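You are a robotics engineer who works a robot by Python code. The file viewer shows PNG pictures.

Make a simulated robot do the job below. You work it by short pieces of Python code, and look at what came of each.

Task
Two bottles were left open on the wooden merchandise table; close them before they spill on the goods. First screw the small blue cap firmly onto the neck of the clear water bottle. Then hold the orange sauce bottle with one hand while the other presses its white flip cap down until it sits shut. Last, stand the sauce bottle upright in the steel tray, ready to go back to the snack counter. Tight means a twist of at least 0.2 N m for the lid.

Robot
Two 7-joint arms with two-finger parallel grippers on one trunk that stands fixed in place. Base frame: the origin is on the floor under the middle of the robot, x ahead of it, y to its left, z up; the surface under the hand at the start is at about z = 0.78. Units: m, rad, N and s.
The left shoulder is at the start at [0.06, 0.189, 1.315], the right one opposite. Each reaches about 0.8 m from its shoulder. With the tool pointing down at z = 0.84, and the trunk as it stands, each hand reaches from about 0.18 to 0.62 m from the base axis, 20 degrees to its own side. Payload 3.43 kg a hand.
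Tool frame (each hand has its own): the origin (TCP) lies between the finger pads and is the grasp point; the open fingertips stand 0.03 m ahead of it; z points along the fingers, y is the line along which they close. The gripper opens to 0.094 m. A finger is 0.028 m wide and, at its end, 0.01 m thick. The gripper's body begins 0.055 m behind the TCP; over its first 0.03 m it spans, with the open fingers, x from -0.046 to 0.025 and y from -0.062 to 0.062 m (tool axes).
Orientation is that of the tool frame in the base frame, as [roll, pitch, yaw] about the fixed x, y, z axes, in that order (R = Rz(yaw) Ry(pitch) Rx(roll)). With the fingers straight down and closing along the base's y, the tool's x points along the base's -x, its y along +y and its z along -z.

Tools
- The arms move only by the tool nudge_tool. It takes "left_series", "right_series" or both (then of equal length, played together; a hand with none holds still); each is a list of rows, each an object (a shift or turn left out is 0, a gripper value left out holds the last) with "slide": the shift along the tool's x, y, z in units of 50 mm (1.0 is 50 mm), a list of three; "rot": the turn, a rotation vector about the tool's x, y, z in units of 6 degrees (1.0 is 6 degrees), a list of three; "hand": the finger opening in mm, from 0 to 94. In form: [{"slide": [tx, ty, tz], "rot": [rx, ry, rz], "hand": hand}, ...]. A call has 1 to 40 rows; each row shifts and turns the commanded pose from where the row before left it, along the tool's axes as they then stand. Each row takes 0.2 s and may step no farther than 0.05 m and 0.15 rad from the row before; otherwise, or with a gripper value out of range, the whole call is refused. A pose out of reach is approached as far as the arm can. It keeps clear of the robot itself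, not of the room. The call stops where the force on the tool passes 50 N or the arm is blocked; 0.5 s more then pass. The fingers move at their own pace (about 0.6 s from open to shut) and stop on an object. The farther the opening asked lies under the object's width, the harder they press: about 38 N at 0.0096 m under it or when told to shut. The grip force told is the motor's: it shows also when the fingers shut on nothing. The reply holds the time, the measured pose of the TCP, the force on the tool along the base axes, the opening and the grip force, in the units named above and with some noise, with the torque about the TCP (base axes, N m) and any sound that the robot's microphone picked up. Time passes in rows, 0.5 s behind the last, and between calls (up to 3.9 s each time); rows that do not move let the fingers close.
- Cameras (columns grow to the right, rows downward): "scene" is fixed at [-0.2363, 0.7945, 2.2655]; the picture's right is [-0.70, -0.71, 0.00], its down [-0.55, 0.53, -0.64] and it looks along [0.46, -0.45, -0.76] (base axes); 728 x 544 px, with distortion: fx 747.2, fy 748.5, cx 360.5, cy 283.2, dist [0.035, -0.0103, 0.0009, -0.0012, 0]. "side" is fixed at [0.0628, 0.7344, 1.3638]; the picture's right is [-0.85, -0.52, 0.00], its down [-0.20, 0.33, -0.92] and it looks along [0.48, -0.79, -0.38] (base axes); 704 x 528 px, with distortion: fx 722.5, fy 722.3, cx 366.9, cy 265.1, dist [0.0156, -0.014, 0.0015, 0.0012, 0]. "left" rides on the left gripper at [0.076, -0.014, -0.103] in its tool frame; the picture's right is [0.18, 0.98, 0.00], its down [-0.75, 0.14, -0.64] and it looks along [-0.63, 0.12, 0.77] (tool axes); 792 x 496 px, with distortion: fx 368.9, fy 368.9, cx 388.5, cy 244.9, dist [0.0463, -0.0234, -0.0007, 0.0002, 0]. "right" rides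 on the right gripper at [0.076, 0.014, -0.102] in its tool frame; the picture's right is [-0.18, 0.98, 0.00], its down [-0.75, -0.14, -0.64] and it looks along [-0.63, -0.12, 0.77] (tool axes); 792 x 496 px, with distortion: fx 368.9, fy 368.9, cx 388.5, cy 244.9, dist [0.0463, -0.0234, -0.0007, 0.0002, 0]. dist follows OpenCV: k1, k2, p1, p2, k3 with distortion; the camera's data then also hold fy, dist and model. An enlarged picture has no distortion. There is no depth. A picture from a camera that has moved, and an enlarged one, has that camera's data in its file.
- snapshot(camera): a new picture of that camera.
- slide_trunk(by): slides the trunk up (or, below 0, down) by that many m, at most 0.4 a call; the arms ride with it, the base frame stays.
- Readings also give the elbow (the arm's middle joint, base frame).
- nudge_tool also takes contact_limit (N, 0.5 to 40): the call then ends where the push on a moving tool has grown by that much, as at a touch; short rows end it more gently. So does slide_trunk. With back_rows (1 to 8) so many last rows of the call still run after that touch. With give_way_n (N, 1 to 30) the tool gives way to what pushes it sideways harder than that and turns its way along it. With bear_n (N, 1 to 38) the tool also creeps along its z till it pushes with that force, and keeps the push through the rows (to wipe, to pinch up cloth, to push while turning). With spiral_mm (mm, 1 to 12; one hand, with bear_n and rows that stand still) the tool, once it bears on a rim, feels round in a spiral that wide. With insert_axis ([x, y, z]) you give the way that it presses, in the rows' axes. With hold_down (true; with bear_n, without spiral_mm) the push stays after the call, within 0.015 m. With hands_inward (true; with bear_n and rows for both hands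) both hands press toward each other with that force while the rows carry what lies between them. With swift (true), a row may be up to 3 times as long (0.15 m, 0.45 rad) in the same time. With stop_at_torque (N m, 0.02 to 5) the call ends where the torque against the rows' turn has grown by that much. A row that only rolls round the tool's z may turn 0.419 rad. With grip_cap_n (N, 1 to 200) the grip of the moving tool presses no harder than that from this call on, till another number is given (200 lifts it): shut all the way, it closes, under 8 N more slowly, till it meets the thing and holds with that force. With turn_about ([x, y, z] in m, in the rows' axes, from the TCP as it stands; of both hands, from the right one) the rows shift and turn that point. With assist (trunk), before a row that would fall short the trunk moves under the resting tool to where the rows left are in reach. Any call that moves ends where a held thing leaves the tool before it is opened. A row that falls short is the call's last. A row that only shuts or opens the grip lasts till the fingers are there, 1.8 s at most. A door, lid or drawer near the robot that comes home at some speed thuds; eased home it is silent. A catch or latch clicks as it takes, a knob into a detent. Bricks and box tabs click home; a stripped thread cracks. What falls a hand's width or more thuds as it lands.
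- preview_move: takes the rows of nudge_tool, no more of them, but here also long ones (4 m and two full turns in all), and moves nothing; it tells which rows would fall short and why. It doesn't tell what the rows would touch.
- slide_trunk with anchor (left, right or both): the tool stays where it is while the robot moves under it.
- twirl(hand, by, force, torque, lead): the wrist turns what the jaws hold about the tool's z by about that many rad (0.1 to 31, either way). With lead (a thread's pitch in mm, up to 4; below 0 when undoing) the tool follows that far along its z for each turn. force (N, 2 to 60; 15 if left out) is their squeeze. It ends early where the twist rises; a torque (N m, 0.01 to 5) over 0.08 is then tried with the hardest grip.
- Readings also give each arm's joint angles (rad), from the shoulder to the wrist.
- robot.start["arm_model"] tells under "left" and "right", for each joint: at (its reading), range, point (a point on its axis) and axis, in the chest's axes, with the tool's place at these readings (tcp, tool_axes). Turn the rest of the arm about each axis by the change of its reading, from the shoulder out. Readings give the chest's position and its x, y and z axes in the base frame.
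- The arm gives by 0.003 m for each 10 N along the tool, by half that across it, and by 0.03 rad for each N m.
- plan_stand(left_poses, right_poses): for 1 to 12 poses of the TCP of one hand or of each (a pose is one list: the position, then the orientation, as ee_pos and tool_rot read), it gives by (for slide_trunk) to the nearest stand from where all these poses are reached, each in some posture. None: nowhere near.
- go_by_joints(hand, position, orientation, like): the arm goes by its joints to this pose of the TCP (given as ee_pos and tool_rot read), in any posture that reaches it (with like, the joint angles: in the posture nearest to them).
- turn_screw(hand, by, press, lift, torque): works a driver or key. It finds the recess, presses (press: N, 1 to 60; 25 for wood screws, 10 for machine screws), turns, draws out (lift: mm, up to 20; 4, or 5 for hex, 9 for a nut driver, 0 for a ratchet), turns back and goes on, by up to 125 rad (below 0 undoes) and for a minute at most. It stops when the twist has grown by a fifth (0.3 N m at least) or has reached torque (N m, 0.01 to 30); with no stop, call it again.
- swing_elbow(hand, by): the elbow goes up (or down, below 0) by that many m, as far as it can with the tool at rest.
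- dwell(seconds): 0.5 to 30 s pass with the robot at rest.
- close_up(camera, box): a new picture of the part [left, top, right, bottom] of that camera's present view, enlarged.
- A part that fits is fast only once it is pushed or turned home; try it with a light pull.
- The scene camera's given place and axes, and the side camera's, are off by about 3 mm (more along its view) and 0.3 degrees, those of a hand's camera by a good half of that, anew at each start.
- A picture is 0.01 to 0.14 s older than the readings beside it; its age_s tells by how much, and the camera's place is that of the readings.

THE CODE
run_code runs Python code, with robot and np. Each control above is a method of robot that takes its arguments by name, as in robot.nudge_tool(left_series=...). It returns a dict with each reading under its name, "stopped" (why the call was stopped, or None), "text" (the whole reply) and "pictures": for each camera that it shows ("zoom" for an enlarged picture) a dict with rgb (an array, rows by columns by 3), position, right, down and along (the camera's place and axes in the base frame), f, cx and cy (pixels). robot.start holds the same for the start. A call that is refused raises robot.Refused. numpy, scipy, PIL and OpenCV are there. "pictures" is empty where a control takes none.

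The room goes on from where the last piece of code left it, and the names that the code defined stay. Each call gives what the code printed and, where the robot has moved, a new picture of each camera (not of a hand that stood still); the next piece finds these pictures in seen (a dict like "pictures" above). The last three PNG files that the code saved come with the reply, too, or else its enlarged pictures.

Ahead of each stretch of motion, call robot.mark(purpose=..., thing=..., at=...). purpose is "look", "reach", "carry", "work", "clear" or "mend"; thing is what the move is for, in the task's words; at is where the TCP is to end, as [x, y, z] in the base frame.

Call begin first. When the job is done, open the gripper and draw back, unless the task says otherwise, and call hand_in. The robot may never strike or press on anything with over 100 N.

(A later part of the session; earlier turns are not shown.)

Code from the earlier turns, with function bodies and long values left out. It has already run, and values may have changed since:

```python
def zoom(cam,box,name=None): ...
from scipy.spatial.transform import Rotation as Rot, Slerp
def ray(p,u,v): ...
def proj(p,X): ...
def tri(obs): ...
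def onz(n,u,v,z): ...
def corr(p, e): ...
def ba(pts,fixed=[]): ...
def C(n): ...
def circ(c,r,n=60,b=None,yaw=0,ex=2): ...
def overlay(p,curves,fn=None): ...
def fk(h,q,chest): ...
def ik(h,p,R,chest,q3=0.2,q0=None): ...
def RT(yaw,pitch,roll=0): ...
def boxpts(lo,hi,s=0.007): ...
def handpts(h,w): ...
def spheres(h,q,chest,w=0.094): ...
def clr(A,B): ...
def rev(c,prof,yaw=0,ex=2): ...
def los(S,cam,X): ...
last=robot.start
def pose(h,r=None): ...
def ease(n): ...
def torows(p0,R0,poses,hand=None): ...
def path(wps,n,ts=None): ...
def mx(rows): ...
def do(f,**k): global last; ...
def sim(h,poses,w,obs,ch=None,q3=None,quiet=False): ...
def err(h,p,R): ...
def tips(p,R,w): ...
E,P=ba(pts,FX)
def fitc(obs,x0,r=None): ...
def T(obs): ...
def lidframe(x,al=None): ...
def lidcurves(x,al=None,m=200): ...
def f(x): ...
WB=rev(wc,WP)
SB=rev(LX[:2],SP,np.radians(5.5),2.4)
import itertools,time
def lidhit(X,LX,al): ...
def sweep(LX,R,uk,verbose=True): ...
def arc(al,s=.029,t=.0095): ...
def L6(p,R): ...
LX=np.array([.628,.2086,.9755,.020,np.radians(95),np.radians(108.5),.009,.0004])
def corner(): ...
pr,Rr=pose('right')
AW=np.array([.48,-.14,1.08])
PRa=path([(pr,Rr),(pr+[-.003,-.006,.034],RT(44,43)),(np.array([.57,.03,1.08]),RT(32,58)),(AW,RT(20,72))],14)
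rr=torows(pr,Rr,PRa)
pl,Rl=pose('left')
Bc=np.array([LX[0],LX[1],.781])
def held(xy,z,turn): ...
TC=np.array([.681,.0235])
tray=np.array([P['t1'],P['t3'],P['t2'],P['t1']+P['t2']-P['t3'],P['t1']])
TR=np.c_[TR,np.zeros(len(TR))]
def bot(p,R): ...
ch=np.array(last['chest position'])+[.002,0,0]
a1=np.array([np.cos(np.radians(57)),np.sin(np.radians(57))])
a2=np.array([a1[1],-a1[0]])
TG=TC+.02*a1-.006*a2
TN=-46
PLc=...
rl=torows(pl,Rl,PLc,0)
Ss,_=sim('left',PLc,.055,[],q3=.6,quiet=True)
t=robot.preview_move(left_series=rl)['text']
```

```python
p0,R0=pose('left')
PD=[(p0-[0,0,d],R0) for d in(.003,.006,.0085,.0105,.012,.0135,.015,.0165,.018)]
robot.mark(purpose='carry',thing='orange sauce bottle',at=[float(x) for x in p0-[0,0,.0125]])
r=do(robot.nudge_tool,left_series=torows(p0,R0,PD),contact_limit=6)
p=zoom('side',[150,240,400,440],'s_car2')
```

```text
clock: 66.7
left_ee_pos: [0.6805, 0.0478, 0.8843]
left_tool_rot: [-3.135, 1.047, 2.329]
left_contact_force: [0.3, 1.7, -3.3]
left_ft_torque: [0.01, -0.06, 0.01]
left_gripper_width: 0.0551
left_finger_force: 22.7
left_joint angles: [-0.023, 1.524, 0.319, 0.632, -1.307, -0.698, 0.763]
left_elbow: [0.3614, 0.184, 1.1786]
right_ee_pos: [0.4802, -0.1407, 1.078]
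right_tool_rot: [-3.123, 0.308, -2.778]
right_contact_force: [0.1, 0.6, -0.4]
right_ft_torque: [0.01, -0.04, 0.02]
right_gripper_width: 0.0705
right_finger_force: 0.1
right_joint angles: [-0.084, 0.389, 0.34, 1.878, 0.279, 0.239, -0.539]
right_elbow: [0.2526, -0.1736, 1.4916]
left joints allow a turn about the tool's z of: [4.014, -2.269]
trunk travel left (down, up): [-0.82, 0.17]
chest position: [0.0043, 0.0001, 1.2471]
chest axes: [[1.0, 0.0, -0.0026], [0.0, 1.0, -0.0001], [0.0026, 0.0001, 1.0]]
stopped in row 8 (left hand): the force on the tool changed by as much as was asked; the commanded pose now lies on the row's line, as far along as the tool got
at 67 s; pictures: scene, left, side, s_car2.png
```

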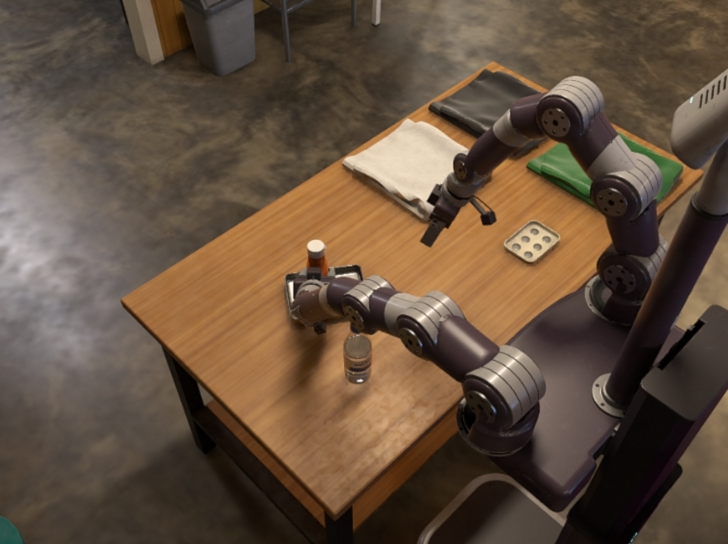

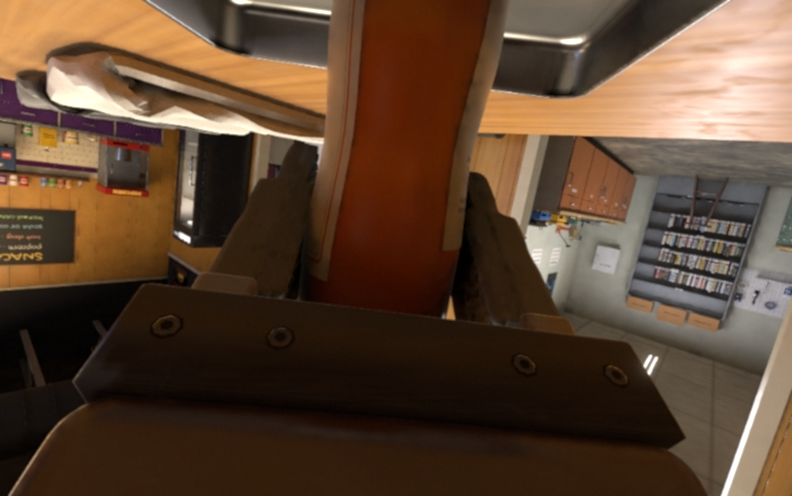

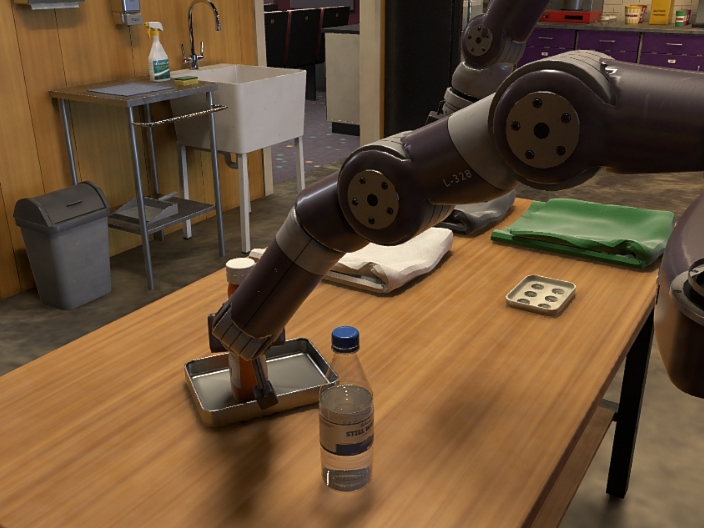

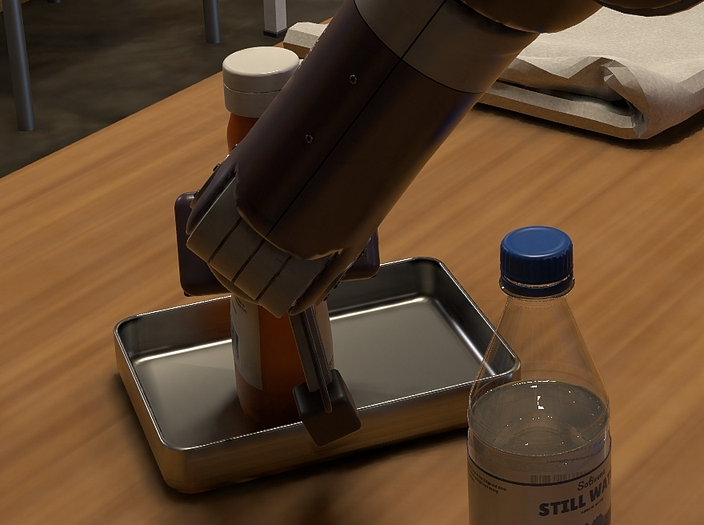

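```python
p0,R0=pose('left');BT=bot(p0,R0)
END=np.array([.575,.185,1.04])
PB=[(p0,R0)]*3+path([(p0,R0),(p0-.08*R0[:,2]+[0,0,.012],R0),(END,RT(-40,32))],12)
Ss,_=sim('left',PB,.094,[],quiet=True);cw=[float(round(clr(S,WB),3)) for S in Ss];cs=[float(round(clr(S,BT),3)) for S in Ss];print(cw,cs)
rl=torows(p0,R0,PB,[64,80]+[94]*13);t=robot.preview_move(left_series=rl)['text'];print(t)
if 'every row' in t and min(cw)>.02:
    robot.mark(purpose='clear',thing='orange sauce bottle',at=[float(x) for x in END])
    r=do(robot.nudge_tool,left_series=rl)
    p=zoom('side',[160,235,400,500],'s_end')
    p=zoom('scene',[260,220,400,395],'c_end')
    p=zoom('right',[370,35,700,320],'r_end')
```

```text
[0.034, 0.034, 0.034, 0.036, 0.042, 0.042, 0.038, 0.039, 0.032, 0.036, 0.041, 0.05, 0.062, 0.067, 0.069] [0.007, 0.007, 0.007, 0.012, 0.018, 0.018, 0.023, 0.036, 0.055, 0.077, 0.095, 0.111, 0.124, 0.133, 0.137]
every row is in reach
clock: 71.4
left_ee_pos: [0.5753, 0.1857, 1.0406]
left_tool_rot: [3.132, 1.015, 2.429]
left_contact_force: [0.4, 0.5, 0.9]
left_ft_torque: [0.0, -0.04, 0.01]
left_gripper_width: 0.0941
left_finger_force: 0.2
left_joint angles: [0.279, 0.599, 0.745, 1.374, -1.278, -0.829, 0.476]
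left_elbow: [0.2994, 0.2585, 1.3814]
right_ee_pos: [0.4799, -0.1404, 1.0782]
right_tool_rot: [-3.123, 0.308, -2.778]
right_contact_force: [0.1, 0.0, -0.5]
right_ft_torque: [0.01, -0.01, -0.01]
right_gripper_width: 0.0705
right_finger_force: 0.0
right_joint angles: [-0.084, 0.391, 0.34, 1.876, 0.278, 0.241, -0.538]
right_elbow: [0.25, -0.171, 1.4887]
left joints allow a turn about the tool's z of: [4.014, -2.618]
trunk travel left (down, up): [-0.82, 0.17]
chest position: [0.0014, 0.0011, 1.2488]
chest axes: [[1.0, 0.0, -0.0019], [0.0, 1.0, -0.0004], [0.0019, 0.0004, 1.0]]
at 71 s; pictures: scene, left, side, s_end.png, c_end.png, r_end.png
```

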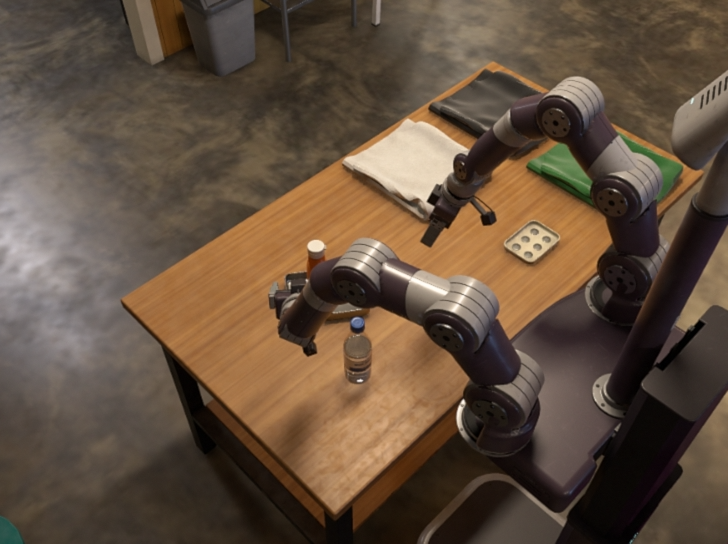

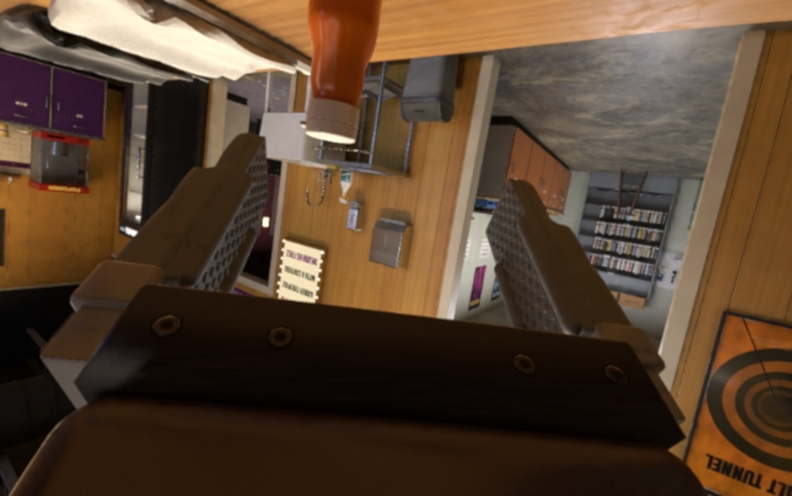

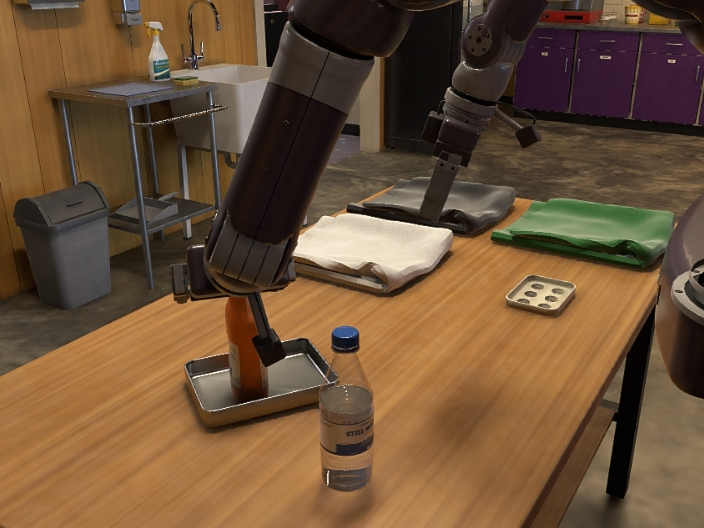

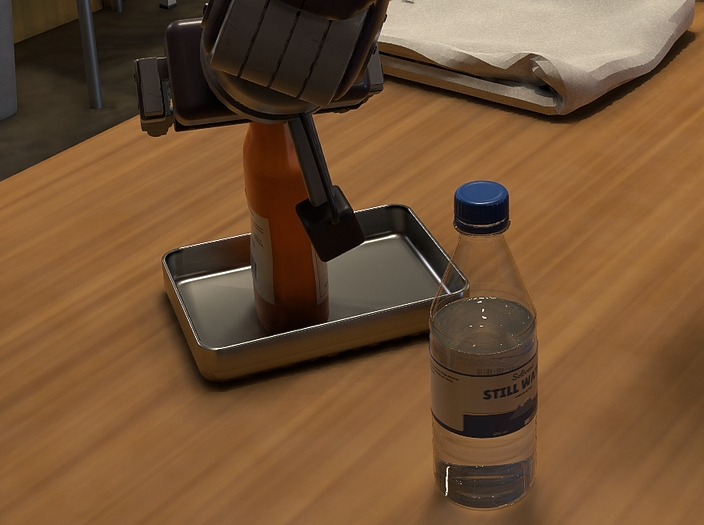

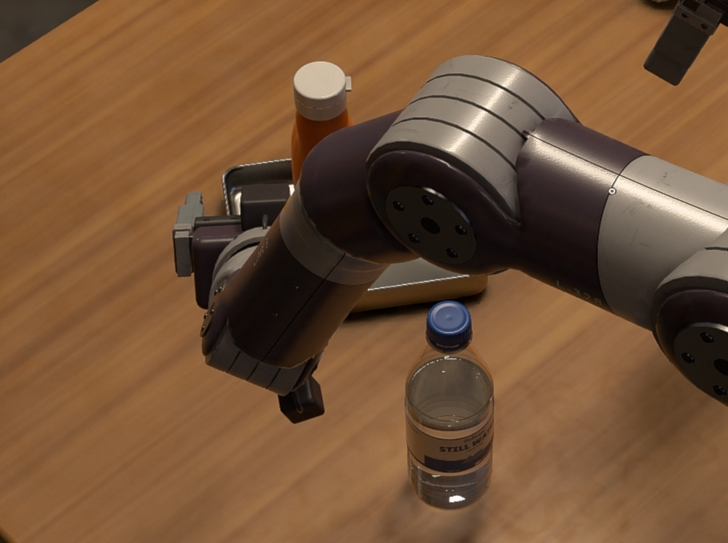

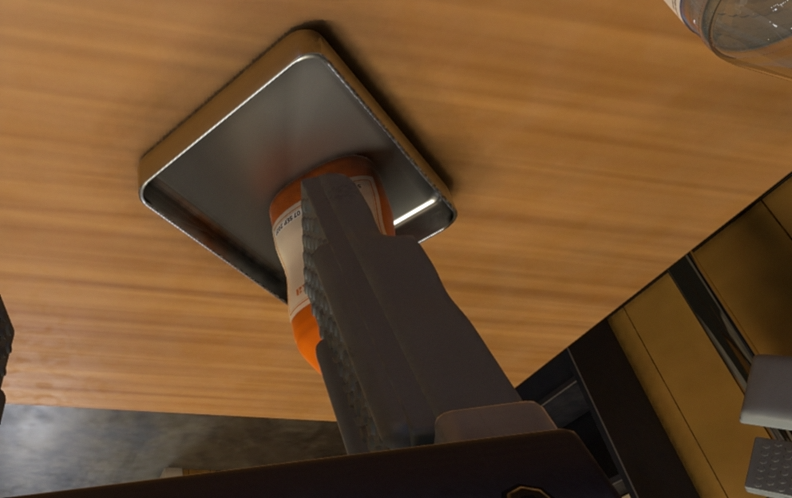

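```python
p=zoom('left',[270,70,400,155],'l_end')
p=zoom('side',[315,316,375,361],'s_end2')
```

```text
at 71 s; pictures: l_end.png, s_end2.png
```

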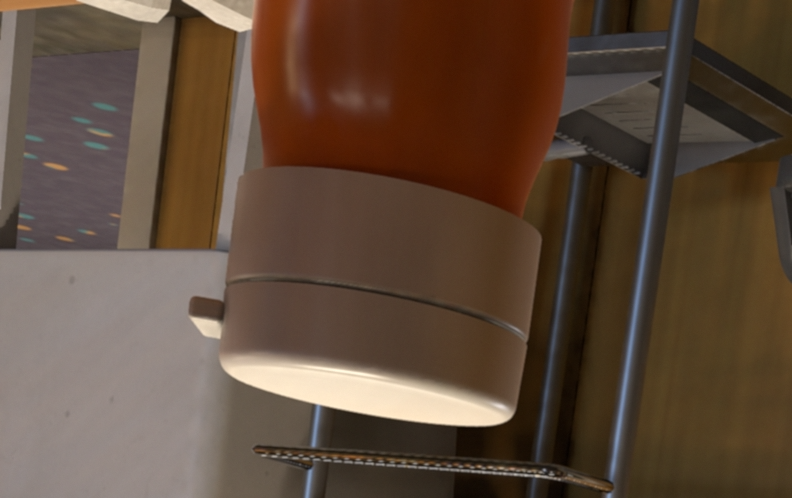

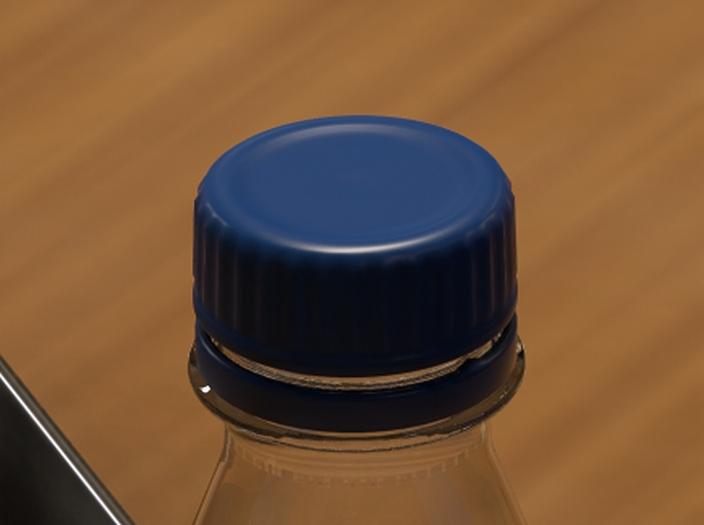

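Request:
hand_in()

```text
Handed in.
```

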